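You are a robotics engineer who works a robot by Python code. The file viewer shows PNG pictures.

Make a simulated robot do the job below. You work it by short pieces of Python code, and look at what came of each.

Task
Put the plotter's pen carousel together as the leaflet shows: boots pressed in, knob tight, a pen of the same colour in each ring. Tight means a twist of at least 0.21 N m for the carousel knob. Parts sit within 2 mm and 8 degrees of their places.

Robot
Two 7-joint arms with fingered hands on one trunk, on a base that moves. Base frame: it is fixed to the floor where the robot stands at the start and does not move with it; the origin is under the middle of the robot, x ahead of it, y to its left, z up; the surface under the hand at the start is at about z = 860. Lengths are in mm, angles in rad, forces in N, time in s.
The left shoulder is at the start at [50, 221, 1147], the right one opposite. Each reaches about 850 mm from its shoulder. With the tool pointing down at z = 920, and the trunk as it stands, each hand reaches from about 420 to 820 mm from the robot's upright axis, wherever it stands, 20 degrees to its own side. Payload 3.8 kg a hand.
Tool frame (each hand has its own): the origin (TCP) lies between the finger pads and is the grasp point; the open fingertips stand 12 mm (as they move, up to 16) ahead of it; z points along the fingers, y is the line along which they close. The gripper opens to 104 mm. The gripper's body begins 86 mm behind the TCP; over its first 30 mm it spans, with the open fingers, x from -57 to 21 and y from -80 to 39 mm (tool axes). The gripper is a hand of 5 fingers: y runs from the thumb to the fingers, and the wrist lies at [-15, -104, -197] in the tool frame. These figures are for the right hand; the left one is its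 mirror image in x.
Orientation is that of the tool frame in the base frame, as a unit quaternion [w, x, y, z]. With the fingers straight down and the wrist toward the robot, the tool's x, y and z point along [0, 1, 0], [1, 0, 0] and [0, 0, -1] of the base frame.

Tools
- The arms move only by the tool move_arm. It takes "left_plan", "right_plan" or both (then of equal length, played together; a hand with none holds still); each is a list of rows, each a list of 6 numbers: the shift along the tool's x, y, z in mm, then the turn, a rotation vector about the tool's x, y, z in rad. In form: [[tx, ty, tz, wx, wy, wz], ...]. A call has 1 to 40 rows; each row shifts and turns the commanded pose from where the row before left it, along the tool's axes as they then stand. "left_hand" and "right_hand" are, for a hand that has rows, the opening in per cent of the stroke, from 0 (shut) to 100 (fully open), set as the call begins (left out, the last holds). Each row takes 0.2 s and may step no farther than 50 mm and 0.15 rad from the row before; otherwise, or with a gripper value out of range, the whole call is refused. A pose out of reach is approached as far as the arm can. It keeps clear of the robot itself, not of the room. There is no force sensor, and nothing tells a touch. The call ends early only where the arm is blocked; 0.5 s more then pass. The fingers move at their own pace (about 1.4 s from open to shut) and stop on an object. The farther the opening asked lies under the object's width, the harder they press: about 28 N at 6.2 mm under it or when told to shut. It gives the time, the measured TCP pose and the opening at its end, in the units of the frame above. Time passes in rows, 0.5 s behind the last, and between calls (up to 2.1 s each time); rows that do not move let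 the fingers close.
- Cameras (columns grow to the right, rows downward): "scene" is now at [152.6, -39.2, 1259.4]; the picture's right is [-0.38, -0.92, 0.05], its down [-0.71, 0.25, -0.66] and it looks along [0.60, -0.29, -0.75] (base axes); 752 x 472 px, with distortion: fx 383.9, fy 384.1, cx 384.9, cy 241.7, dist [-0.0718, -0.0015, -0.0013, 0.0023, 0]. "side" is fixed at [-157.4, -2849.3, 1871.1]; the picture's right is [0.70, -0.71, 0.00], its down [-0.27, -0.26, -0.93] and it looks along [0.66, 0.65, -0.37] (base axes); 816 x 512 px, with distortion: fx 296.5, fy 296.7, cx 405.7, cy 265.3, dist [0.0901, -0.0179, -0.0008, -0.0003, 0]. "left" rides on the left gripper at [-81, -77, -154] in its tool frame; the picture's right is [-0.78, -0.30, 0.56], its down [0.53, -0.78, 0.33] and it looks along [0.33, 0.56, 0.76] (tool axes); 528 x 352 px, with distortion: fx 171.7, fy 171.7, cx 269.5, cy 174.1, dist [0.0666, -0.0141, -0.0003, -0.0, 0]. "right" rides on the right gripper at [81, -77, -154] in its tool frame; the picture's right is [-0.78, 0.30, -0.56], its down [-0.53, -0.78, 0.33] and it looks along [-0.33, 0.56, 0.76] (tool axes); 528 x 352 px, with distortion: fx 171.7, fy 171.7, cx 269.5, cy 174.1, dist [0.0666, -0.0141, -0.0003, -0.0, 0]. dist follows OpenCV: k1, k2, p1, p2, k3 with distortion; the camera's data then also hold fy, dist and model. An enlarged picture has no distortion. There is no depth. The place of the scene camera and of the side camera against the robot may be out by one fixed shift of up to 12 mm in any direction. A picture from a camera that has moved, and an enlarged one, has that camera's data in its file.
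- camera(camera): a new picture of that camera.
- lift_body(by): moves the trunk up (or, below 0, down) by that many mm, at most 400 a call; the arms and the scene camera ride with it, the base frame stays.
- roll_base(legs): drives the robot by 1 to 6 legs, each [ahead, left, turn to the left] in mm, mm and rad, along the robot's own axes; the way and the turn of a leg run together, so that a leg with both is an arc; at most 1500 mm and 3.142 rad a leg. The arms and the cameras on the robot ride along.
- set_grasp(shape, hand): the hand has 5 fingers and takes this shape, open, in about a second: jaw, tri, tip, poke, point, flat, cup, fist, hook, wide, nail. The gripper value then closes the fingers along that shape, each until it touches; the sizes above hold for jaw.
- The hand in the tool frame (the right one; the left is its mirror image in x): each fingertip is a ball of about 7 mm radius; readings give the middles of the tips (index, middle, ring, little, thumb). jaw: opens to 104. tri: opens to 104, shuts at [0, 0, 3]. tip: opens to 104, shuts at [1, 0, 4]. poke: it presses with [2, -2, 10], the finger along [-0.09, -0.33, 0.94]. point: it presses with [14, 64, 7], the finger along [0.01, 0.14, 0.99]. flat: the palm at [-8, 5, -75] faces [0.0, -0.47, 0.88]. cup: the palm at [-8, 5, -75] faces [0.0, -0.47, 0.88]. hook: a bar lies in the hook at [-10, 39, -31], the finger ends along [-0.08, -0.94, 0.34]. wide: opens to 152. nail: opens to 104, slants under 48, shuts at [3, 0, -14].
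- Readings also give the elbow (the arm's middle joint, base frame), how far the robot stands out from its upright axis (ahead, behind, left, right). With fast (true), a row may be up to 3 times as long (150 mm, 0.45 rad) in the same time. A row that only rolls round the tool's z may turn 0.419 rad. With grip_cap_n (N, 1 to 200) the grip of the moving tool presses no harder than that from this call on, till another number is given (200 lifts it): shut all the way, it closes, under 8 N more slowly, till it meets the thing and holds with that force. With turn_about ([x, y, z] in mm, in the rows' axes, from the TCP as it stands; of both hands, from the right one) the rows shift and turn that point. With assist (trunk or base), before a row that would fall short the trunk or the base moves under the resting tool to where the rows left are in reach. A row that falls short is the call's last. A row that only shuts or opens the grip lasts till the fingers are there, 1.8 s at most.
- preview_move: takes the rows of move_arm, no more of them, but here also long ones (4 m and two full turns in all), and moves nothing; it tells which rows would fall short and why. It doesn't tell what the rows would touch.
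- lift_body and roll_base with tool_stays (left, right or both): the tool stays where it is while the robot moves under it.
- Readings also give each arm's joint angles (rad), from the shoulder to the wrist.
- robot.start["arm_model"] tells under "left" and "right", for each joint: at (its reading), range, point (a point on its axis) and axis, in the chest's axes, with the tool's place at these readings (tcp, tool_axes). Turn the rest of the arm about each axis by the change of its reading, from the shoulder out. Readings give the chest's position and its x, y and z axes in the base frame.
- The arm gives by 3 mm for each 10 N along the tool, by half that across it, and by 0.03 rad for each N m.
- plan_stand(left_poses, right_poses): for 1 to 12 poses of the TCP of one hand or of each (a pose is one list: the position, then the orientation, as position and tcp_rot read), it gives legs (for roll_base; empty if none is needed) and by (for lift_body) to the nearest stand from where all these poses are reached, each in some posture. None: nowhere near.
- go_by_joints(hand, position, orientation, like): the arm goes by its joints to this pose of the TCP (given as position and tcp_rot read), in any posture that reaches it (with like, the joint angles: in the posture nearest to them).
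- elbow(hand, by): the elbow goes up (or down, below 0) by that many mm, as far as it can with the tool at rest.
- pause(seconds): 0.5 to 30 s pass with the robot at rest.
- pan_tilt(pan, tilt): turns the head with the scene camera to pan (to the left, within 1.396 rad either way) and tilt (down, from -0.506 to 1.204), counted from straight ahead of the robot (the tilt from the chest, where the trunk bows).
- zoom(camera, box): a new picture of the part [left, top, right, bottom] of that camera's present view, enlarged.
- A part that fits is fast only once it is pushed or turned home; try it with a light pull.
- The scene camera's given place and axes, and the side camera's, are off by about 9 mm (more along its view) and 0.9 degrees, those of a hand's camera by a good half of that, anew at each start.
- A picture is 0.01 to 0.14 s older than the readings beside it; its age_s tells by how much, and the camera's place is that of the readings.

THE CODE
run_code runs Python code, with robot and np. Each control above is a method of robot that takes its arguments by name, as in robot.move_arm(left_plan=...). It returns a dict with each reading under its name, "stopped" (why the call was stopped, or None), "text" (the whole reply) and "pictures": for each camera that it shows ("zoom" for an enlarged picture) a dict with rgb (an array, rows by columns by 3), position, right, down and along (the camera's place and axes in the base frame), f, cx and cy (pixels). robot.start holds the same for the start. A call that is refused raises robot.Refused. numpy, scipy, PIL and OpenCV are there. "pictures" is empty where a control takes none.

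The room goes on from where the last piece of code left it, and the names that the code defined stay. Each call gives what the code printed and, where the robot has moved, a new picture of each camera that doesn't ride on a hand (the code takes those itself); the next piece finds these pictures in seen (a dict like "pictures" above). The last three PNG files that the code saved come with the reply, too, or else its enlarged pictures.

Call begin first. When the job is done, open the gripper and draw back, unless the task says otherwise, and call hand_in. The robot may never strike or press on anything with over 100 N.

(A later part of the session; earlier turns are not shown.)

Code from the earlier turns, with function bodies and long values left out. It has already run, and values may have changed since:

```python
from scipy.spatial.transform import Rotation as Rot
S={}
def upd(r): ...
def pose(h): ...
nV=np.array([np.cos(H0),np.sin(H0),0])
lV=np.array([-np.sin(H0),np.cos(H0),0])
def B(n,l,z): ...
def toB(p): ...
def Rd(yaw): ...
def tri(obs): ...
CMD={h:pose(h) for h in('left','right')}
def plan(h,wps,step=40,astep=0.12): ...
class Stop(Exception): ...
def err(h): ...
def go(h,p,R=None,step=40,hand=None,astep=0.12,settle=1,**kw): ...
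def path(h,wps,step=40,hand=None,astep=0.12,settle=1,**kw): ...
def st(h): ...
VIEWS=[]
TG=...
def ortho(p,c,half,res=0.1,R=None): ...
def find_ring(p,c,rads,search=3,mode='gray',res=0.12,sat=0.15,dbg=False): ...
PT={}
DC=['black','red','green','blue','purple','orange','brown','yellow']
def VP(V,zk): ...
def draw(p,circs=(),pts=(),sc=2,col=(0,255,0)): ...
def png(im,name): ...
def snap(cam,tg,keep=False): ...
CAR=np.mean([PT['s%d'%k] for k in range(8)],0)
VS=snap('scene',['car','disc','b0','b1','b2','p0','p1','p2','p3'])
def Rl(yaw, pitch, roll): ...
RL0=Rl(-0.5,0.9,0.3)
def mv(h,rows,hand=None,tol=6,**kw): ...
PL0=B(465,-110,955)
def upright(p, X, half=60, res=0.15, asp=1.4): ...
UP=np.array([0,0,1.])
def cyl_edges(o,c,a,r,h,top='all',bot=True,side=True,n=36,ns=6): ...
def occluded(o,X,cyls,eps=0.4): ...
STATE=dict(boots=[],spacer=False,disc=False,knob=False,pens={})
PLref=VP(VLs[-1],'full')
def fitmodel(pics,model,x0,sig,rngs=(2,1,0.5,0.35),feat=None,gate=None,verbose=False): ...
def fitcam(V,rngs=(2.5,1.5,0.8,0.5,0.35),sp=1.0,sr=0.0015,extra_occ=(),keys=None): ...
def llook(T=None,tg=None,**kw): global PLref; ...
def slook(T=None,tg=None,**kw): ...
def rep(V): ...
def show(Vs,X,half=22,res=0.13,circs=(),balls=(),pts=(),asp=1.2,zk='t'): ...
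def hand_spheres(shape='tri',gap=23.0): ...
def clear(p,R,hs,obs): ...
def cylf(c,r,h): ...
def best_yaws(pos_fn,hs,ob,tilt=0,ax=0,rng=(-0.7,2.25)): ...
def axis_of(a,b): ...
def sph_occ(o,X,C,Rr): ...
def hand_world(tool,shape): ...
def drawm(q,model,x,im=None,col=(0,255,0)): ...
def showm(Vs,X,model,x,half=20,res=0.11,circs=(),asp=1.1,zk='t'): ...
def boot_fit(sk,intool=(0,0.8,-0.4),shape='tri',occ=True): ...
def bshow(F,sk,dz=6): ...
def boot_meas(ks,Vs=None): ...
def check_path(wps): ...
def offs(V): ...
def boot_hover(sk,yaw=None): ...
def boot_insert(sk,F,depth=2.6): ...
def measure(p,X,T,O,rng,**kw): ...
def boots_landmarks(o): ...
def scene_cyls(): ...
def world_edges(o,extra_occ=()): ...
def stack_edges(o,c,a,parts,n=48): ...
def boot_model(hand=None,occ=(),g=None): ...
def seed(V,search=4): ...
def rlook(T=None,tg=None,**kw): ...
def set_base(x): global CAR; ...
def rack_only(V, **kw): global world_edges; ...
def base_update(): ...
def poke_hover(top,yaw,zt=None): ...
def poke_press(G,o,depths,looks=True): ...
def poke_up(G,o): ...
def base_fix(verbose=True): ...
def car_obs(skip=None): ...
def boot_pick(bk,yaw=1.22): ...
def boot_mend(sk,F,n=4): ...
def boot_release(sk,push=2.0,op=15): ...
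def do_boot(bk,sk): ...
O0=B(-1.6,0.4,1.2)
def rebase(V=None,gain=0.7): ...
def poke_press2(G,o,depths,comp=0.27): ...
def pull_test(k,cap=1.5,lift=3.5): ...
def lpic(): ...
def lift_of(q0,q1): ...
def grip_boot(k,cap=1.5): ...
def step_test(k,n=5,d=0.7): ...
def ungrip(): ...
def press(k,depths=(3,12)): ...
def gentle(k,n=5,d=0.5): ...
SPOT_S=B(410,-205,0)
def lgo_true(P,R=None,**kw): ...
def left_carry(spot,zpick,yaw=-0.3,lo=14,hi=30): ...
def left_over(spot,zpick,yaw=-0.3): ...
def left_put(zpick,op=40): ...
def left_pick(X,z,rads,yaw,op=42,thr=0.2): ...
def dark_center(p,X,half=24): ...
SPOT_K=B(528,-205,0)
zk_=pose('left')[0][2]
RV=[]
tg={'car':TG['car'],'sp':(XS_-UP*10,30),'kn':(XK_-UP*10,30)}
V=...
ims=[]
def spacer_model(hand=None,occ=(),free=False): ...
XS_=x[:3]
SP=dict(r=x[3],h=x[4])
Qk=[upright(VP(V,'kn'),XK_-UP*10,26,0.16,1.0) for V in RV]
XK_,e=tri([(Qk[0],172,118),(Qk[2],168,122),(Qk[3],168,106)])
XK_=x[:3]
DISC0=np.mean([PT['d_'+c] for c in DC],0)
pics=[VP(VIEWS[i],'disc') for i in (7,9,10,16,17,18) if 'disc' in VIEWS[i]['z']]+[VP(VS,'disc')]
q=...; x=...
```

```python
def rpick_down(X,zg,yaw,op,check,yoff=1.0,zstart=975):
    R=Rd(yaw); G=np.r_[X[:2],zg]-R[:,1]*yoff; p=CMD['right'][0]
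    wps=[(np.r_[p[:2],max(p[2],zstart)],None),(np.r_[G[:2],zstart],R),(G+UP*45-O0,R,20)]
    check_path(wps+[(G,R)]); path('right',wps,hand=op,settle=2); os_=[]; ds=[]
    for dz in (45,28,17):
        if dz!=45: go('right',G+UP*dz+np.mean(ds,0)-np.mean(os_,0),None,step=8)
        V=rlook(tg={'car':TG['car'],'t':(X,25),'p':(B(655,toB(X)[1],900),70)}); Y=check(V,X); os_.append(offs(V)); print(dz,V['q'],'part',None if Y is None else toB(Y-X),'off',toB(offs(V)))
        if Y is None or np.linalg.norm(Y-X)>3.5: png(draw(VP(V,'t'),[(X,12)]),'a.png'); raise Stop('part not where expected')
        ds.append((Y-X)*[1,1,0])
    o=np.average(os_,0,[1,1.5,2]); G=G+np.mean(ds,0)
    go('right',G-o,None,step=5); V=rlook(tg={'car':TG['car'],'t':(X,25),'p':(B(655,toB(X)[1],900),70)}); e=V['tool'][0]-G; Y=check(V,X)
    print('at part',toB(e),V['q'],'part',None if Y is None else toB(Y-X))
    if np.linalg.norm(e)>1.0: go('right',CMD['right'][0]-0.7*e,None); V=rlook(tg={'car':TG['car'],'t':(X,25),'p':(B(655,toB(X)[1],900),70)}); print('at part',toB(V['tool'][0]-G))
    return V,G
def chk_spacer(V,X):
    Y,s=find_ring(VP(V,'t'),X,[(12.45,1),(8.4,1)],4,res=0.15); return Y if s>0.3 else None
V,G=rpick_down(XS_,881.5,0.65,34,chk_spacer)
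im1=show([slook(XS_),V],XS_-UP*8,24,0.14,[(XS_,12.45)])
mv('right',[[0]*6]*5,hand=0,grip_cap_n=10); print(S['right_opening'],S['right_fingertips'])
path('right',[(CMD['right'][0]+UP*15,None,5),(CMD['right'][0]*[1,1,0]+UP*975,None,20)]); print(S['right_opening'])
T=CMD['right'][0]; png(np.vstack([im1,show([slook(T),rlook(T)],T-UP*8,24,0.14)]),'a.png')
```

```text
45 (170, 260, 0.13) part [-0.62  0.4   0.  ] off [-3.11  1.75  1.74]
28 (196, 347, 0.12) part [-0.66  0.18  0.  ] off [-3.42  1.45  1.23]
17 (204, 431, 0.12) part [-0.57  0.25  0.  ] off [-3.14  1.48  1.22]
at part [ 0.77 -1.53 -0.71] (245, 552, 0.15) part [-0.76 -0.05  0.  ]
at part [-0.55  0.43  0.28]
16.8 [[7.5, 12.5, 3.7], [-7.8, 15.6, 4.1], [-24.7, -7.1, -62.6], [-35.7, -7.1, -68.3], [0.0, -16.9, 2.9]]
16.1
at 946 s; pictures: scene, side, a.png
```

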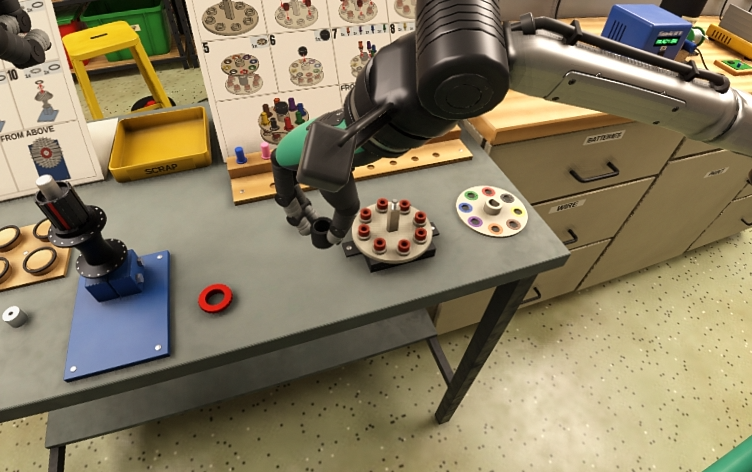

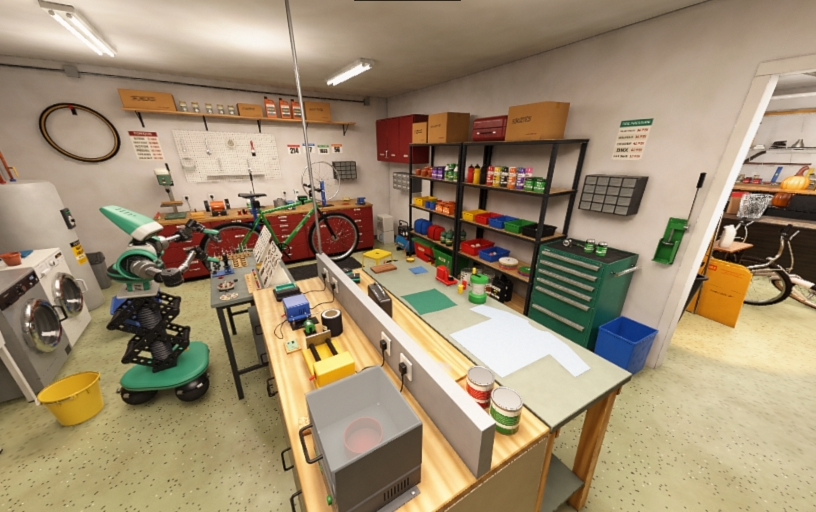

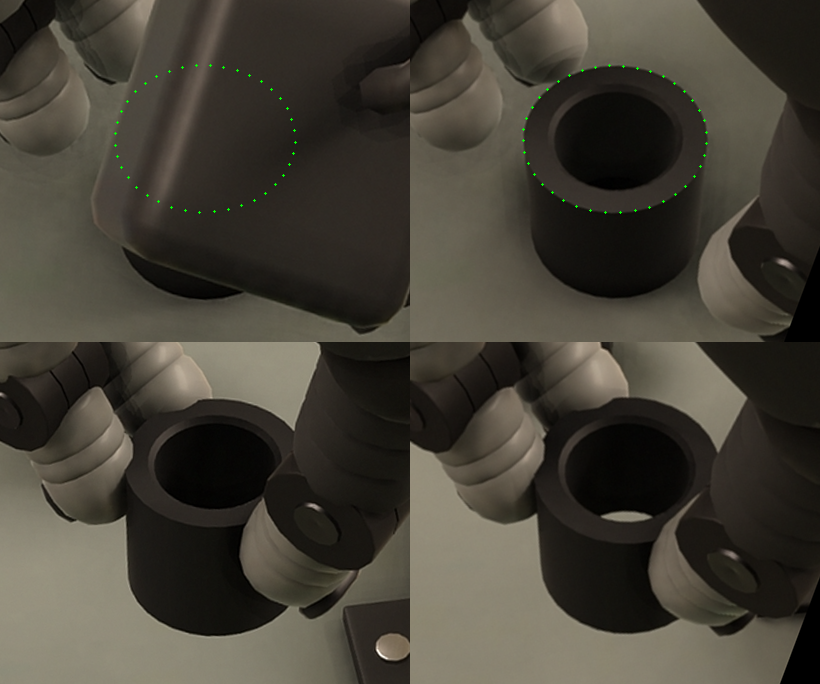

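```python
YS=1.38
go('right',CAR+UP*85,Rd(YS),settle=1)
CMD['left']=pose('left')
wps=[(B(495,-110,1090),Rl(-0.35,0.5,0.1)),(B(490,-110,1020),RL0),(PL0,RL0)]
r=robot.preview_move(left_plan=plan('left',wps,4000,3)); assert 'every row' in r['text'],r['text']
path('left',wps,settle=3); st('left')
def left_ref():
    global PLref
    base_fix(); tg={'car':TG['car'],'p0':TG['p0'],'p1':TG['p1'],'p2':TG['p2'],'p3':TG['p3']}; V=snap('left',tg); best=None
    q=upright(VP(V,'car'),CAR,5,1)
    for a,b in ((0,0),(1.5,0),(-1.5,0),(0,1.5),(0,-1.5),(-1.5,-1.5),(1.5,1.5),(1.5,-1.5),(-1.5,1.5)):
        V['d']=np.r_[a*q['right']+b*q['down'],0,0,0]; Q=fitcam(V,rngs=(1.5,0.8,0.5,0.35),sp=1.5,sr=0.002)
        if best is None or Q[0]>best[0][0]: best=(Q,V['d'].copy())
        if Q[0]>0.6*Q[1]: break
    V['q'],V['d']=best; PLref=VP(V,'full'); print('left',V['q'],V['d'][:3],V['d'][3:]*1000); return V
V=left_ref()
cs=[(PT['s%d'%k]+UP*9,7.5) for k in range(8)]+[(CAR+UP*34,8),(CAR+UP*47,2.8)]
png(draw(upright(VP(V,'car'),CAR+UP*22,45,0.15,1.5),cs,sc=1),'a.png')
```

```text
left t 950.5 cmdB [ 465. -110.  955.] err [ 3.5 -0.   0.5] [-10.  -2.   0.] open 0.0 J [ 1.08  0.92 -1.54  2.37 -0.62 -1.    1.33] elb [ 214.  315. 1030.]
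base [0.44 0.2 ] deg 0.31 [(421, 508)]
left (606, 914, 0.12) [ 1.6  -0.94  0.9 ] [-0.52 -2.18 -0.06]
at 951 s; pictures: scene, side, a.png
```

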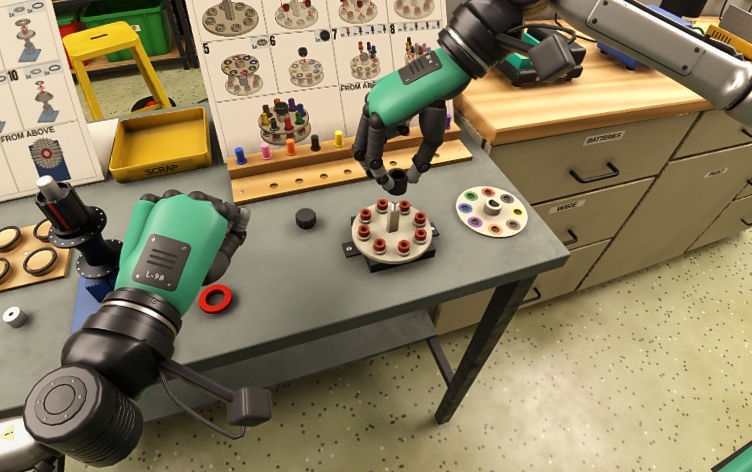

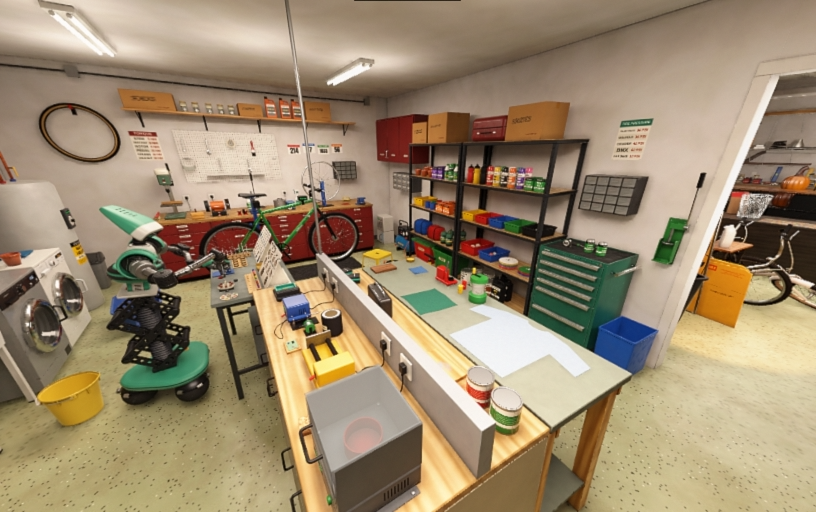

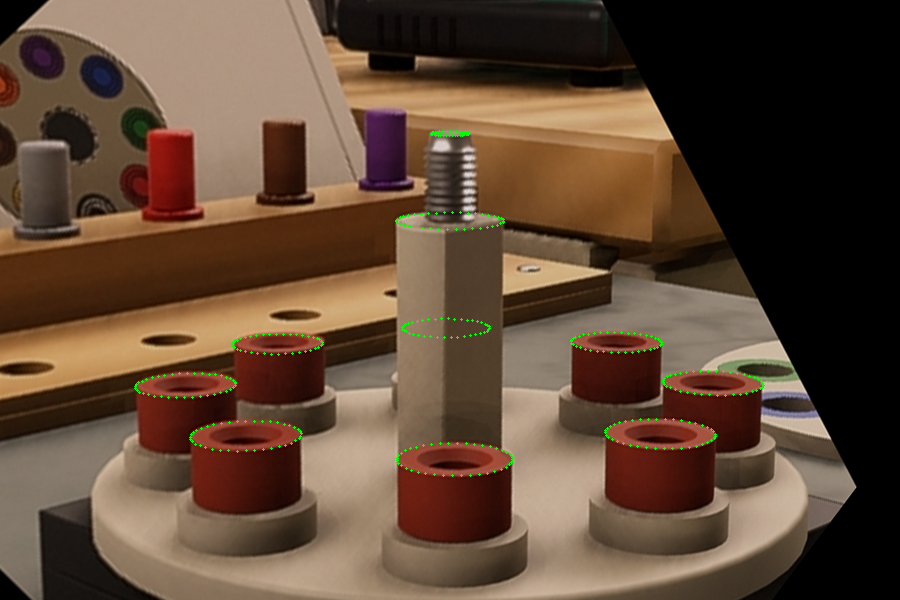

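```python
DARK=(0.33,0.33,0.33)
def part_fit(model,h,intool,name,feat=None,gate=None,tgt=None,rad=30,sig=(1.2,1.2,1.2,.05,.05),tilt0=(0,0),rngs=(2,1,0.5,0.35)):
    T=CMD['right'][0]; tg={'car':TG['car'],'t':(T-UP*8,rad)}
    Vs=[llook(tg=tg),slook(tg=tg),rlook(tg=tg)]; p,R=Vs[2]['tool']
    mod=model(hand_world((p,R),S['right_shape']))
    x,sd,q=fitmodel([VP(V,'t') for V in Vs],mod,np.r_[p+R@np.array(intool),tilt0],sig,feat=feat,gate=gate,rngs=rngs)
    a=axis_of(x[3],x[4]); bot=x[:3]-a*h; tgt=CAR if tgt is None else tgt
    print(name,'camq',[V['q'][:2] for V in Vs],'bottom-target',toB(bot-tgt),'tilt',(x[3:5]*1000).round(),'sd',sd[:3],q,'in tool',R.T@(x[:3]-p),'true-cmd',toB(p-CMD['right'][0]))
    return dict(Vs=Vs,x=x,bot=bot,mod=mod,it=R.T@(x[:3]-p),q=q,sd=sd,a=a,o=bot-CMD['right'][0])
def pshow(F,X,half=24,res=0.13,circs=()): return showm(F['Vs'],X,F['mod'],F['x'],half,res,circs)
SH=CAR+UP*34
smod=lambda hw:spacer_model(hw,[(CAR+UP*47,UP,4,13),(CAR+UP*34,UP,8,39)])
go('right',CAR+UP*70-O0,None,step=6,settle=2); F=part_fit(smod,22,(0,0.7,-3.2),'spacer',DARK,tgt=SH); im1=pshow(F,SH+UP*22)
assert np.linalg.norm((F['bot']-SH)[:2])<3.5 and sum(a for a,b in F['q'])>50
o1=F['o']; go('right',SH+UP*4-o1,None,step=4); F=part_fit(smod,22,F['it'],'spacer',DARK,tgt=SH)
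png(np.vstack([im1,pshow(F,SH+UP*12,circs=[(SH,8)])]),'a.png')
```

```text
spacer camq [(419, 646), (427, 500), (312, 449)] bottom-target [ 1.25 -0.65 16.48] tilt [ 31. -27.] sd [0.1  0.1  0.06] [(31, 52), (45, 49), (38, 53)] in tool [-2.57 -0.63 -2.91] true-cmd [-2.1   0.29  0.78]
spacer camq [(407, 622), (392, 464), (293, 412)] bottom-target [ 0.68 -0.29  4.77] tilt [ 33. -32.] sd [0.1  0.08 0.05] [(38, 54), (38, 49), (44, 53)] in tool [-2.57 -0.6  -3.05] true-cmd [-1.37 -0.13  1.4 ]
at 953 s; pictures: scene, side, a.png
```

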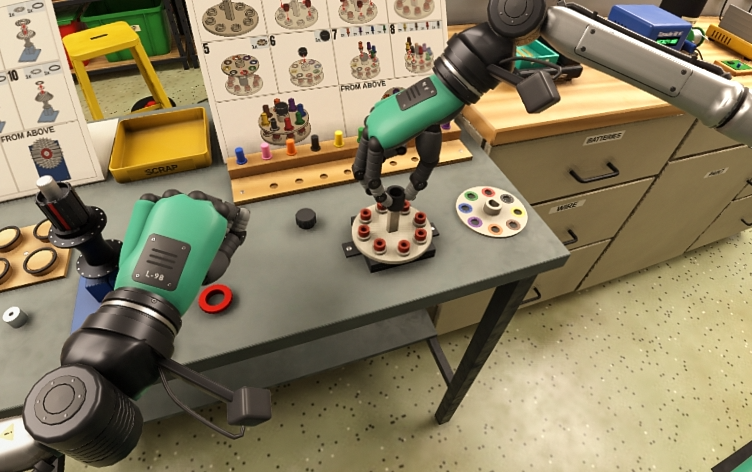

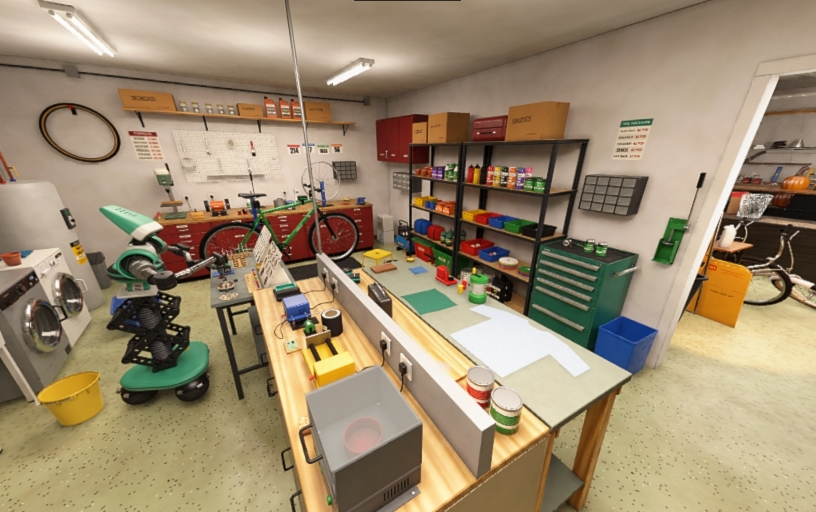

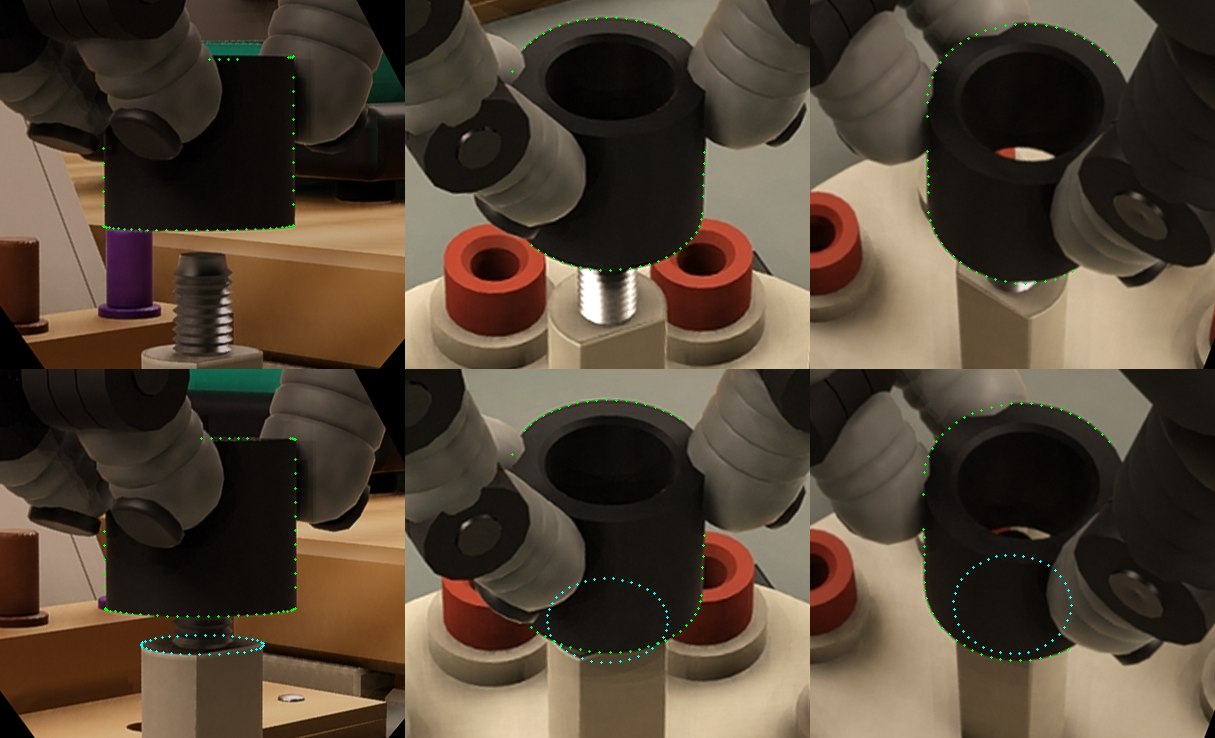

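```python
def level(F,tgt,extra=None,gain=1.0):
    """turn the hand about the part's bottom so that the part is upright, and put its bottom at tgt"""
    rv=np.cross(F['a'],UP)*gain; dR=Rot.from_rotvec(rv).as_matrix()
    if extra is not None: dR=extra@dR
    p,R=CMD['right']; return tgt-dR@F['o'],dR@R
p,R=level(F,SH+UP*3); go('right',p,R,step=2,settle=2); F=part_fit(smod,22,F['it'],'spacer',DARK,tgt=SH)
o=F['o']; go('right',SH+UP*1.5-o,None,step=2); F=part_fit(smod,22,F['it'],'spacer',DARK,tgt=SH); o=(o+F['o'])/2
go('right',SH-UP*3-o,None,step=1.0); F=part_fit(smod,22,F['it'],'spacer',DARK,tgt=SH)
png(pshow(F,SH+UP*8,circs=[(SH,8)]),'a.png')
```

```text
spacer camq [(394, 606), (387, 449), (298, 409)] bottom-target [-0.07  0.73  2.38] tilt [-2. -1.] sd [0.1  0.09 0.05] [(38, 54), (39, 49), (40, 53)] in tool [-2.62 -0.6  -2.88] true-cmd [-1.57  0.64  0.89]
spacer camq [(398, 598), (367, 438), (269, 383)] bottom-target [-0.27 -1.13  1.45] tilt [-28.  24.] sd [0.1  0.09 0.05] [(33, 55), (40, 50), (46, 56)] in tool [-2.21 -0.18 -2.99] true-cmd [-2.1  -0.44  0.74]
spacer camq [(380, 579), (363, 431), (263, 382)] bottom-target [-0.37 -0.15 -1.94] tilt [-36.  19.] sd [0.09 0.1  0.05] [(38, 56), (43, 49), (42, 55)] in tool [-2.06 -0.49 -3.16] true-cmd [-2.29  0.12  1.65]
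at 956 s; pictures: scene, side, a.png
```

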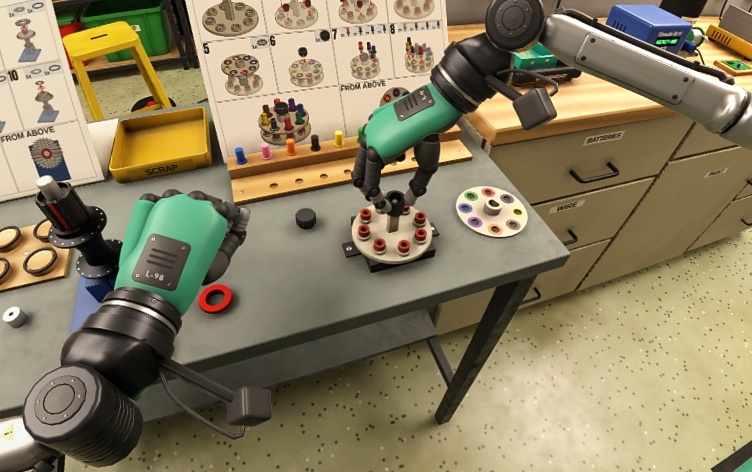

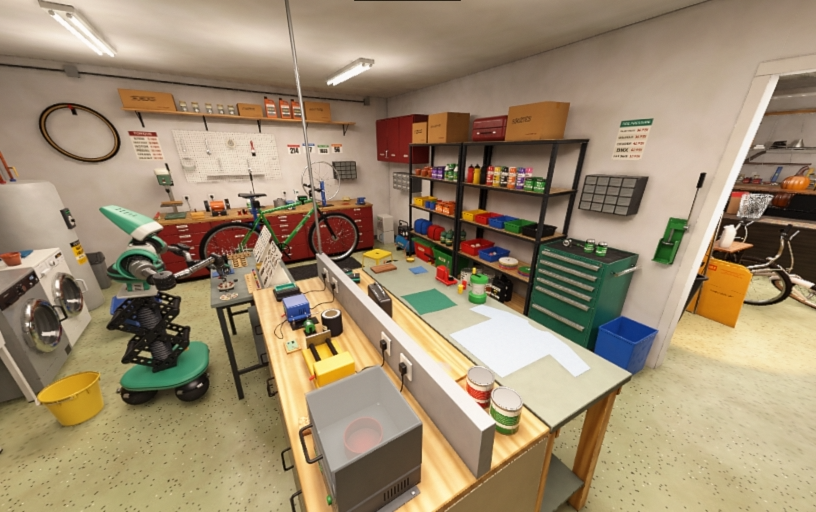

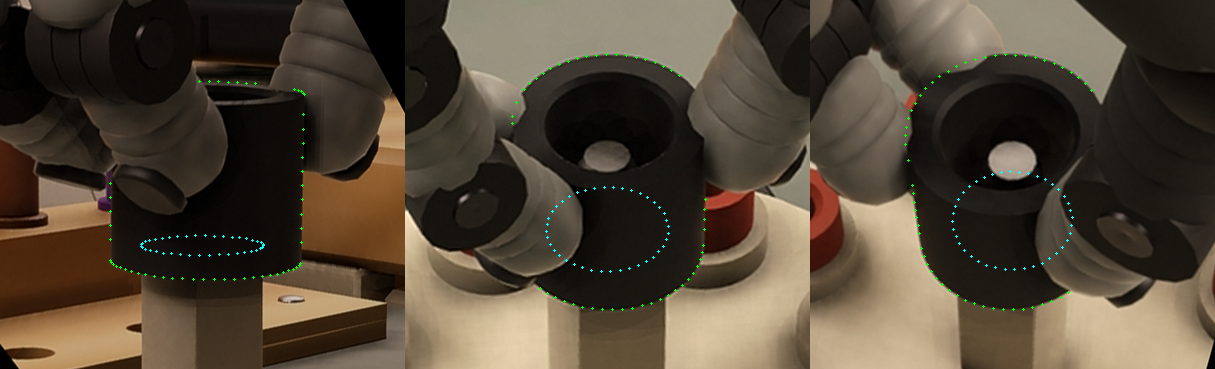

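```python
ims=[]
for dz in (4,8,10,9):
    e=(F['x'][:3]-CAR)*[1,1,0]; z0=F['bot'][2]
    go('right',CMD['right'][0]-0.8*e-UP*dz,None,step=2.0); F=part_fit(smod,22,F['it'],'spacer',DARK,tgt=CAR-UP*5)
    if z0-F['bot'][2]<dz-2: print('not following'); break
png(pshow(F,F['x'][:3]-UP*10),'a.png')
```

```text
spacer camq [(383, 554), (359, 424), (264, 373)] bottom-target [ 0.92 -0.15 32.93] tilt [-13.   8.] sd [0.09 0.09 0.05] [(35, 55), (43, 49), (45, 53)] in tool [-2.23 -0.34 -2.87] true-cmd [-1.63 -0.01  1.82]
spacer camq [(367, 521), (345, 405), (238, 339)] bottom-target [ 1.28  0.03 24.31] tilt [-30.  14.] sd [0.09 0.09 0.05] [(38, 50), (47, 52), (49, 56)] in tool [-2.45 -0.58 -2.91] true-cmd [-1.31  0.59  1.14]
spacer camq [(342, 508), (334, 394), (229, 324)] bottom-target [ 0.21 -0.47 14.04] tilt [-24.  37.] sd [0.09 0.09 0.05] [(37, 48), (38, 44), (40, 49)] in tool [-2.23 -0.39 -3.18] true-cmd [-1.54  0.63  0.6 ]
spacer camq [(288, 452), (317, 375), (240, 317)] bottom-target [ 0.45 -0.37  5.75] tilt [-21.  32.] sd [0.09 0.09 0.06] [(24, 47), (29, 35), (38, 43)] in tool [-2.08 -0.35 -3.26] true-cmd [-1.34  0.82  1.23]
at 962 s; pictures: scene, side, a.png
```

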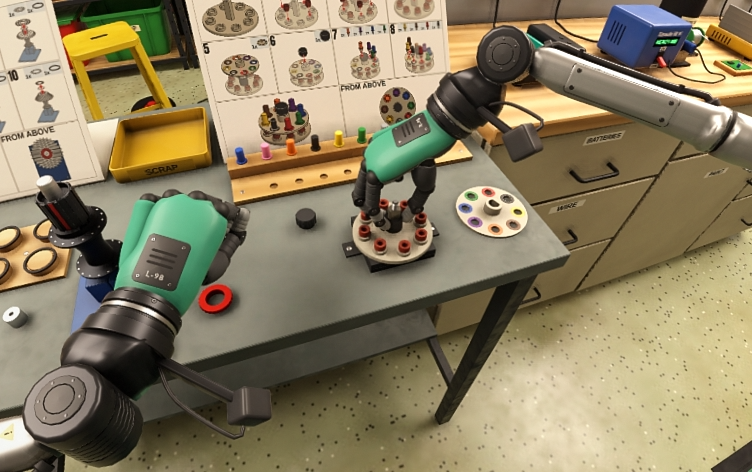

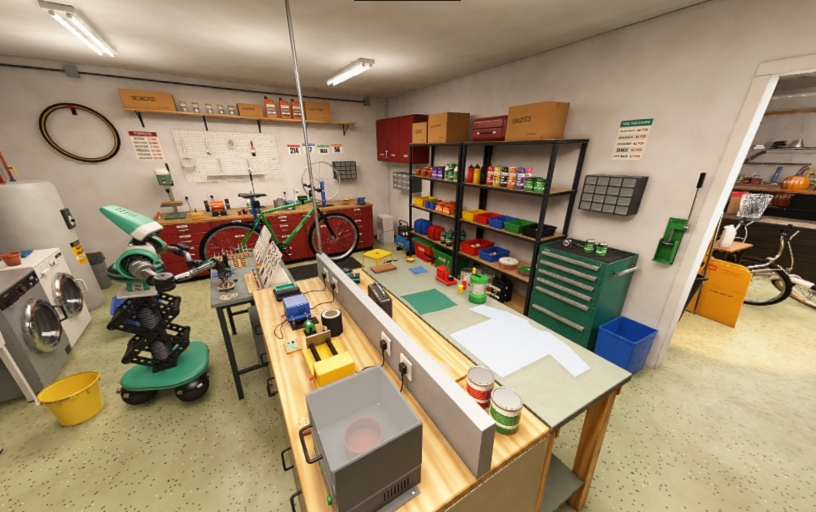

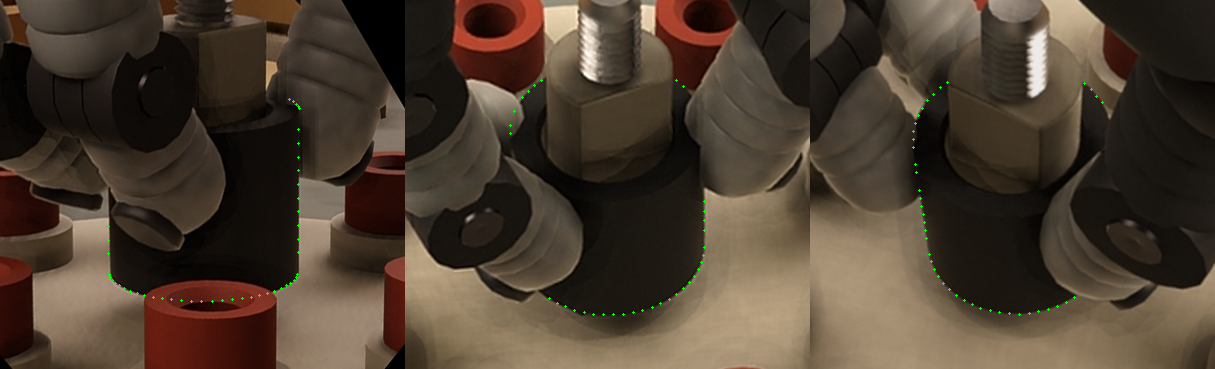

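```python
p,R=F['Vs'][2]['tool']; ob={'B%d'%j:cylf(PT['s%d'%j]+UP*9.1,7.5,10) for j in range(8)}
cl={dz:clear(p-UP*dz,R,hand_spheres('tri',26),ob) for dz in (0,2,3,4,5)}; print(cl)
dz=max(d for d in cl if cl[d][0]>2.0)
go('right',CMD['right'][0]-UP*dz,None,step=1.5); mv('right',[[0]*6]*3,hand=25); print(S['right_opening'])
path('right',[(CMD['right'][0]+UP*45,None,6),(CMD['right'][0]*[1,1,0]+UP*985,None,20),(CAR+B(50,-60,95),Rd(1.2))],settle=2)
STATE['cyls']=[(CAR+UP*17,UP,12.4,22)]; base_fix(); rebase()
tg={'car':TG['car'],'t':(CAR+UP*15,30)}; Vs=[llook(tg=tg),slook(tg=tg),rlook(tg=tg)]
mod=spacer_model(None,[(CAR+UP*47,UP,4,13),(CAR+UP*34,UP,8,17)]+[(PT['s%d'%k]+UP*9,UP,7.5,14) for k in range(8)])
x,sd,q=fitmodel([VP(V,'t') for V in Vs],mod,np.r_[CAR+UP*17.5,0,0],[.5,.5,1.5,.02,.02],feat=DARK); print('spacer top',toB(x[:3]-CAR),x[3:],q); SPTOP=x[2]
png(showm(Vs,CAR+UP*15,mod,x,32,0.16),'a.png')
```

```text
{0: (7.5, 'B2:i2.9'), 2: (6.3, 'B1:m2.7'), 3: (5.6, 'B1:m2.7'), 4: (5.0, 'B1:m2.7'), 5: (4.4, 'B1:m2.6')}
26.3
base [ 0.02 -0.38] deg 0.14 [(428, 508)]
rebase [ 0.58  0.97 -0.87] (408, 577, 0.11)
spacer top [ 0.67  0.   17.13] [-0.  0.] [(36, 52), (64, 66), (65, 65)]
at 968 s; pictures: scene, side, a.png
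```

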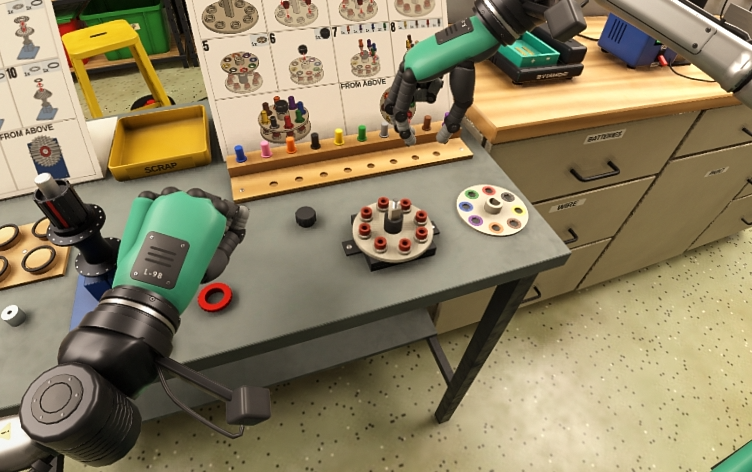

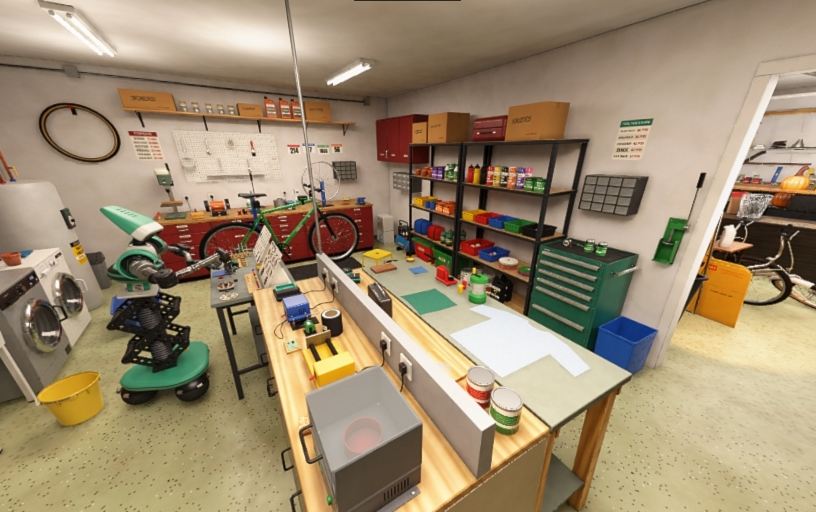

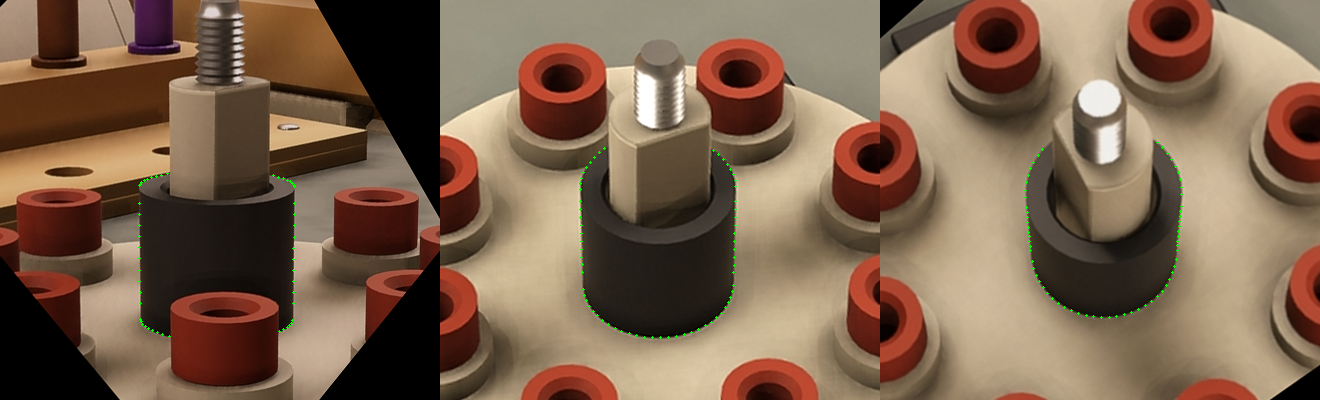

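```python
DG=dict(R=52.7,t=4.2,hr=12.9,hh=13.75,rr=10.45,pc=39.96)
def disc_frame(x):
    a=axis_of(x[3],x[4]); e1=np.cos(x[5])*nV+np.sin(x[5])*lV; e1=e1-a*(e1@a); e1/=np.linalg.norm(e1); return a,e1,np.cross(a,e1)
def ring_pos(x,k):
    a,e1,e2=disc_frame(x); return x[:3]+DG['pc']*(np.cos(k*np.pi/4)*e1+np.sin(k*np.pi/4)*e2)
def disc_edges(x,o,hand=None,occ=(),g=None,rings=range(8)):
    g=g or DG; a,e1,e2=disc_frame(x); c=x[:3]; el=((o-c)@a)/np.linalg.norm(o-c)
    E=[cyl_edges(o,c-a*0.3,a,g['R'],g['t']-0.3,top='back',n=90,ns=2),cyl_edges(o,c+a*g['hh'],a,g['hr'],g['hh'],top='back',bot=False,n=30,ns=5)]
    if el>0.12:
        for k in rings: E.append(cyl_edges(o,ring_pos(x,k),a,g['rr'],0,bot=False,side=False,n=24))
    X,T,O,K=[np.concatenate(z) for z in zip(*E)]
    m=~occluded(o,X,[(c+a*(g['hh']-0.3),a,g['hr']-0.3,g['hh'])]+list(occ))
    if hand is not None: m&=~sph_occ(o,X,*hand)
    return X[m],T[m],O[m]
th0=np.radians(-68.97)
pics=[VP(VIEWS[i],'disc') for i in (7,9,10,16,17,18) if 'disc' in VIEWS[i]['z']]+[VP(VS,'disc')]
x,sd,q=fitmodel(pics,lambda x,o:disc_edges(x,o,g=dict(DG,R=x[6],t=x[7],rr=x[8])),np.r_[DISC0,0,0,th0,52.7,4.2,10.45],[.5,.5,.5,.01,.01,.02,1,1,.2],rngs=(1.2,0.6,0.35))
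print(toB(x[:3]),x[3:5]*1000,np.degrees(x[5]),x[6:],q); DG.update(R=x[6],t=x[7],rr=x[8]); XD=x[:6].copy()
V=slook(tg={'car':TG['car'],'disc':TG['disc'],'p3':TG['p3']}); x2,sd,q=fitmodel([VP(V,'disc')],disc_edges,XD,[1,1,.05,.002,.002,.03]); print('now',toB(x2[:3]-XD[:3]),np.degrees(x2[5]),q)
png(drawm(upright(VP(V,'disc'),DISC0,48,0.16,1.4),disc_edges,x2),'a.png')
for y in (1.9,2.1,2.3):
    R=Rd(y); R2=Rd(y-1.957)
    try: check_path([(DISC0+UP*110,R),(DISC0+UP*10,R),(DISC0+UP*100,R),(B(470,-400,970),Rd(y-1)),(CAR+UP*80,R2),(CAR+UP*30,R2)]); print(y,'ok')
    except Stop as e: print(y,e)
```

```text
[ 466.46 -473.7   867.24] [-1.53  0.1 ] -68.98781838459637 [54.03 -0.26 10.75] [(277, 312), (274, 311), (287, 312), (249, 310), (285, 312), (308, 313), (199, 311)]
now [-0.09  0.15  0.  ] -69.15174930692183 [(237, 311)]
1.9 ok
2.1 ok
2.3 ok
at 968 s; pictures: scene, side, a.png
```

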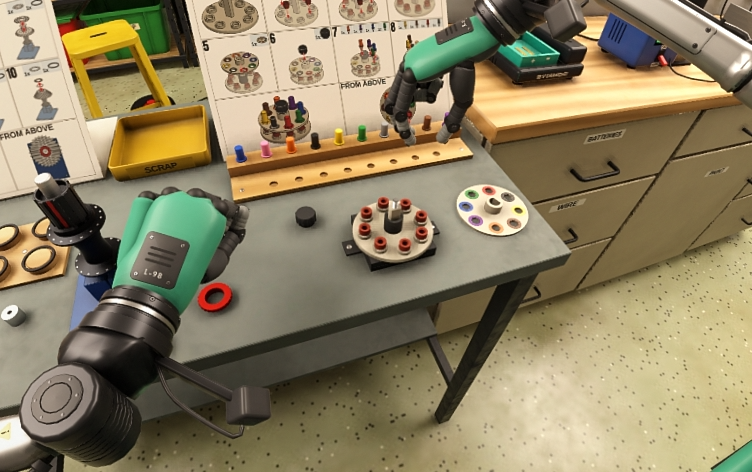

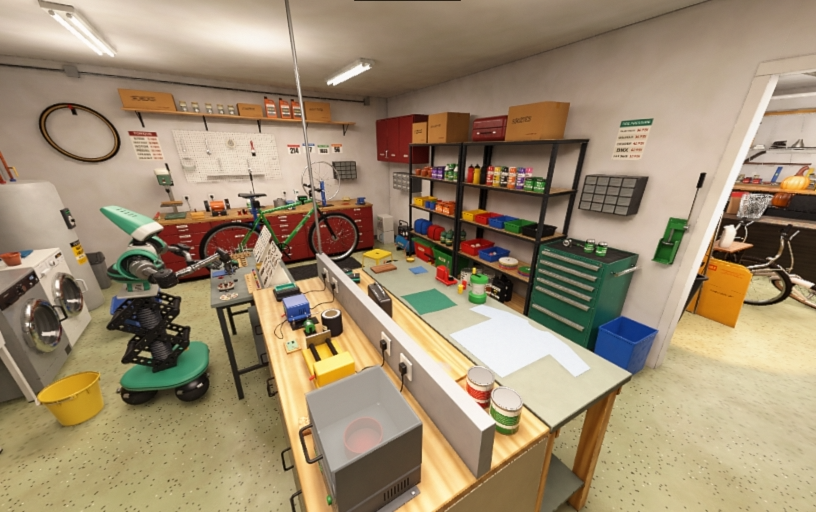

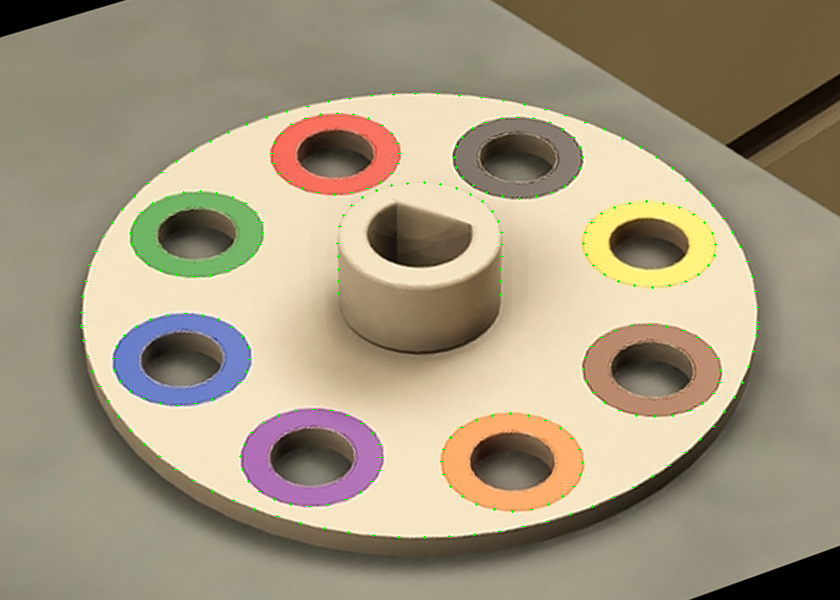

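```python
DG.update(R=54.0,t=4.0,rr=10.75)
def disc_edges(x,o,hand=None,occ=(),g=None,rings=range(8)):
    g=g or DG; a,e1,e2=disc_frame(x); c=x[:3]; el=((o-c)@a)/np.linalg.norm(o-c)
    E=[cyl_edges(o,c-a*0.1,a,g['R'],g['t']-0.1,top='all',bot=el<0.4,n=90,ns=2,side=el<0.4),cyl_edges(o,c+a*g['hh'],a,g['hr'],g['hh'],top='back',bot=False,n=30,ns=5)]
    if el>0.12:
        for k in rings: E.append(cyl_edges(o,ring_pos(x,k),a,g['rr'],0,bot=False,side=False,n=24))
    X,T,O,K=[np.concatenate(z) for z in zip(*E)]
    m=~occluded(o,X,[(c+a*(g['hh']-0.3),a,g['hr']-0.3,g['hh'])]+list(occ))
    if hand is not None: m&=~sph_occ(o,X,*hand)
    return X[m],T[m],O[m]
STATE['more']=[boots_landmarks,lambda o:disc_edges(XD,o)]
HT_=XD[:3]+UP*13.75; R=Rd(2.3); G=np.r_[HT_[:2],878.0]-R[:,1]*0.8
tg={'car':TG['car'],'disc':TG['disc'],'t':(HT_,25)}
path('right',[(B(470,-420,985),Rd(1.7)),(np.r_[G[:2],975],R),(G+UP*45-O0,R,20)],hand=36,settle=2); os_=[]
for dz in (45,28,17):
    if dz!=45: go('right',G+UP*dz-np.mean(os_,0),None,step=8)
    V=rlook(tg=tg); os_.append(offs(V)); x2,sd,q=fitmodel([VP(V,'disc')],lambda x,o:disc_edges(x,o,hand_world(V['tool'],'tri')),XD,[1,1,.05,.002,.002,.03]); print(dz,V['q'],toB(offs(V)),'disc',toB(x2[:3]-XD[:3]),q)
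    assert q[0][0]>0.5*q[0][1] and np.linalg.norm(x2[:3]-XD[:3])<1.5
go('right',G-np.average(os_,0,[1,1.5,2]),None,step=5); V=rlook(tg=tg); e=V['tool'][0]-G; print('at hub',toB(e),V['q'])
if np.linalg.norm(e)>1.0: go('right',CMD['right'][0]-0.7*e,None); V=rlook(tg=tg); print('at hub',toB(V['tool'][0]-G))
im1=show([slook(tg=tg),V],HT_-UP*6,30,0.16,[(HT_,12.9)]); png(im1,'a.png')
mv('right',[[0]*6]*5,hand=0,grip_cap_n=15); print(S['right_opening'],S['right_fingertips'])
path('right',[(CMD['right'][0]+UP*6,None,2),(CMD['right'][0]+UP*25,None,6)],settle=2); print(S['right_opening'])
STATE['more']=[boots_landmarks]
T=CMD['right'][0]; tg={'car':TG['car'],'t':(T-UP*10,60)}; png(np.vstack([im1,show([slook(tg=tg),rlook(tg=tg)],T-UP*8,60,0.32)]),'a.png')
```

```text
45 (253, 301, 0.09) [-1.85  0.18  0.27] disc [-0.02 -0.02 -0.01] [(251, 269)]
28 (225, 279, 0.1) [-1.53 -0.25  0.97] disc [ 0.   -0.03 -0.01] [(217, 248)]
17 (182, 246, 0.1) [-2.5   0.4   0.27] disc [-0.   -0.01  0.01] [(192, 236)]
at hub [-0.22 -0.19 -0.25] (168, 201, 0.07)
18.3 [[9.4, 16.7, 4.3], [-8.8, 16.7, 3.7], [-23.9, -7.0, -63.1], [-36.7, -7.7, -70.1], [-0.2, -16.3, 3.0]]
18.6
at 979 s; pictures: scene, side, a.png
```

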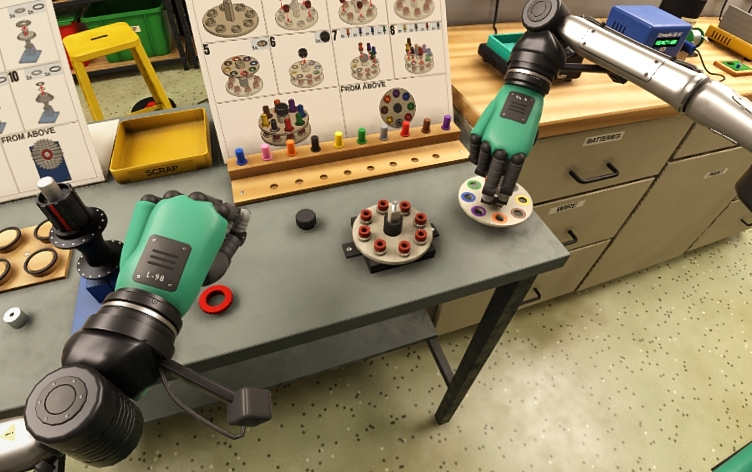

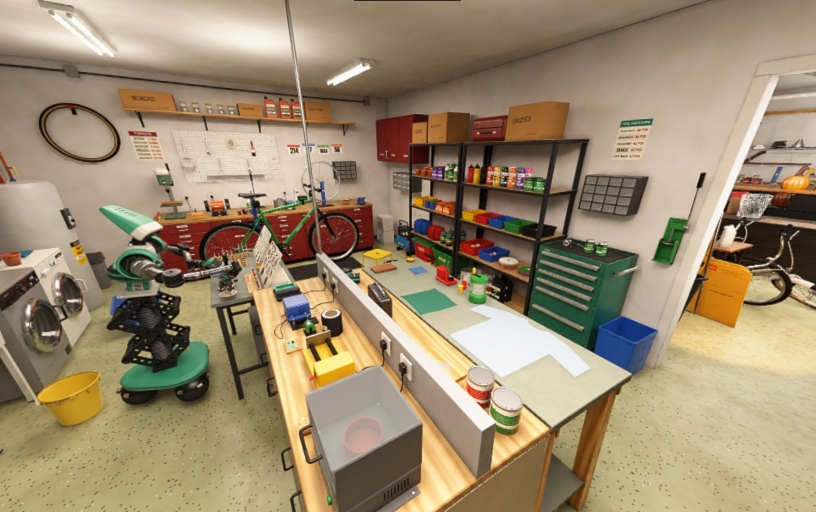

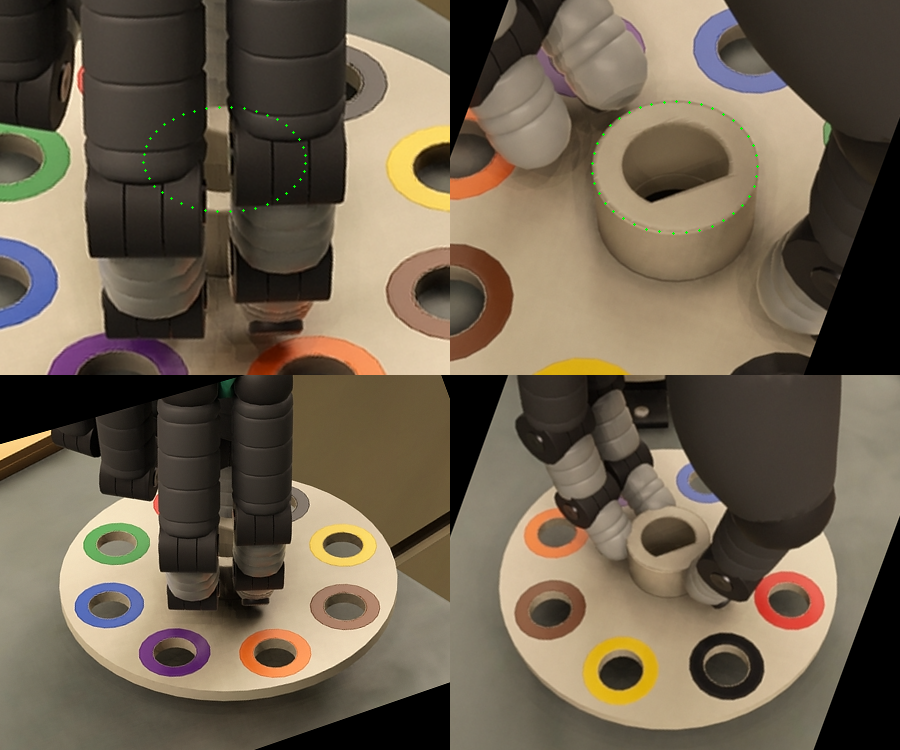

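```python
base_fix()
def base_theta(): d=toB(PT['s4']-CAR); return np.arctan2(d[1],d[0])%(2*np.pi)
print('shaft flat at',np.degrees(base_theta()))
YD=2.3+(base_theta()-2*np.pi-XD[5]); print(YD)
p=CMD['right'][0]
path('right',[(p*[1,1,0]+UP*978,None,15),(B(466,-420,978),Rd(1.3)),(np.r_[CAR[:2],978]+Rd(YD)[:,1]*-0.8-O0*[1,1,0],Rd(YD))],step=20,astep=0.08,settle=1)
go('right',CMD['right'][0]*[1,1,0]+UP*958,None,step=5,settle=2); st('right')
DI=dict(it=np.array([0,0.8,10.8]),a=np.array([0,0,-1.]),e1=Rd(2.3).T@disc_frame(XD)[1])
def disc_fit(tgt=None,verbose=True,rngs=(2,1,0.5,0.35)):
    pc,Rc=CMD['right']; c0=pc+O0+Rc@DI['it']; oc=[(c0+UP*1,UP,57,6),(c0+UP*15,UP,15,15)]
    tg={'car':(CAR+UP*10,62),'t':(c0,56),'p2':TG['p2'],'p1':TG['p1']}
    Vs=[llook(tg=tg,extra_occ=oc),slook(tg=tg,extra_occ=oc),rlook(tg=tg,extra_occ=oc)]; p,R=Vs[2]['tool']; hw=hand_world((p,R),'tri')
    a=toB(R@DI['a']); e1=toB(R@DI['e1']); x0=np.r_[p+R@DI['it'],a[0]/a[2],a[1]/a[2],np.arctan2(e1[1],e1[0])%(2*np.pi)]
    mod=lambda x,o:disc_edges(x,o,hw,[(CAR+UP*47,UP,4,13)])
    w=[0,1,2] if Vs[2]['q'][0]>70 else [0,1]
    x,sd,q=fitmodel([VP(Vs[i],'t') for i in w],mod,x0,[1.5,1.5,1.5,.03,.03,.04],rngs=rngs)
    a,e1,e2=disc_frame(x); bot=x[:3]-a*4.0; tgt=SH if tgt is None else tgt
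    DI.update(it=R.T@(x[:3]-p),a=R.T@a,e1=R.T@e1)
    F=dict(Vs=Vs,x=x,bot=bot,a=a,mod=mod,q=q,o=bot-pc,dth=x[5]-base_theta())
    if verbose: print('disc camq',[V['q'][:2] for V in Vs],'bottom-target',toB(bot-tgt),'tilt',(x[3:5]*1000).round(),'dth %.2f deg'%np.degrees(F['dth']),'sd',sd[:3],q,'in tool',DI['it'],'true-cmd',toB(p-pc))
    return F
SH=CAR+UP*34
F=disc_fit(rngs=(3,2,1,0.5,0.35))
png(showm(F['Vs'],F['x'][:3]-UP*8,F['mod'],F['x'],48,0.24,asp=1.25),'a.png')
```

```text
base [ 0.08 -0.44] deg 0.16 [(427, 508)]
shaft flat at 178.89008517032477
0.343100252794744
right t 986.4 cmdB [ 462.5 -310.3  958. ] err [-2.6 -1.9  0.5] [10.  1.  2.] open 17.6 J [ 1.46  1.29 -1.28  2.26  1.16 -1.13  0.69] elb [ 157. -615. 1128.]
disc camq [(501, 834), (409, 525), (181, 239)] bottom-target [ 1.24 -2.49 20.29] tilt [15.  8.] dth 3.51 deg sd [0.03 0.03 0.03] [(81, 129), (198, 228), (155, 209)] in tool [-1.53  1.73 11.19] true-cmd [-1.66 -1.02  1.16]
at 986 s; pictures: scene, side, a.png
```

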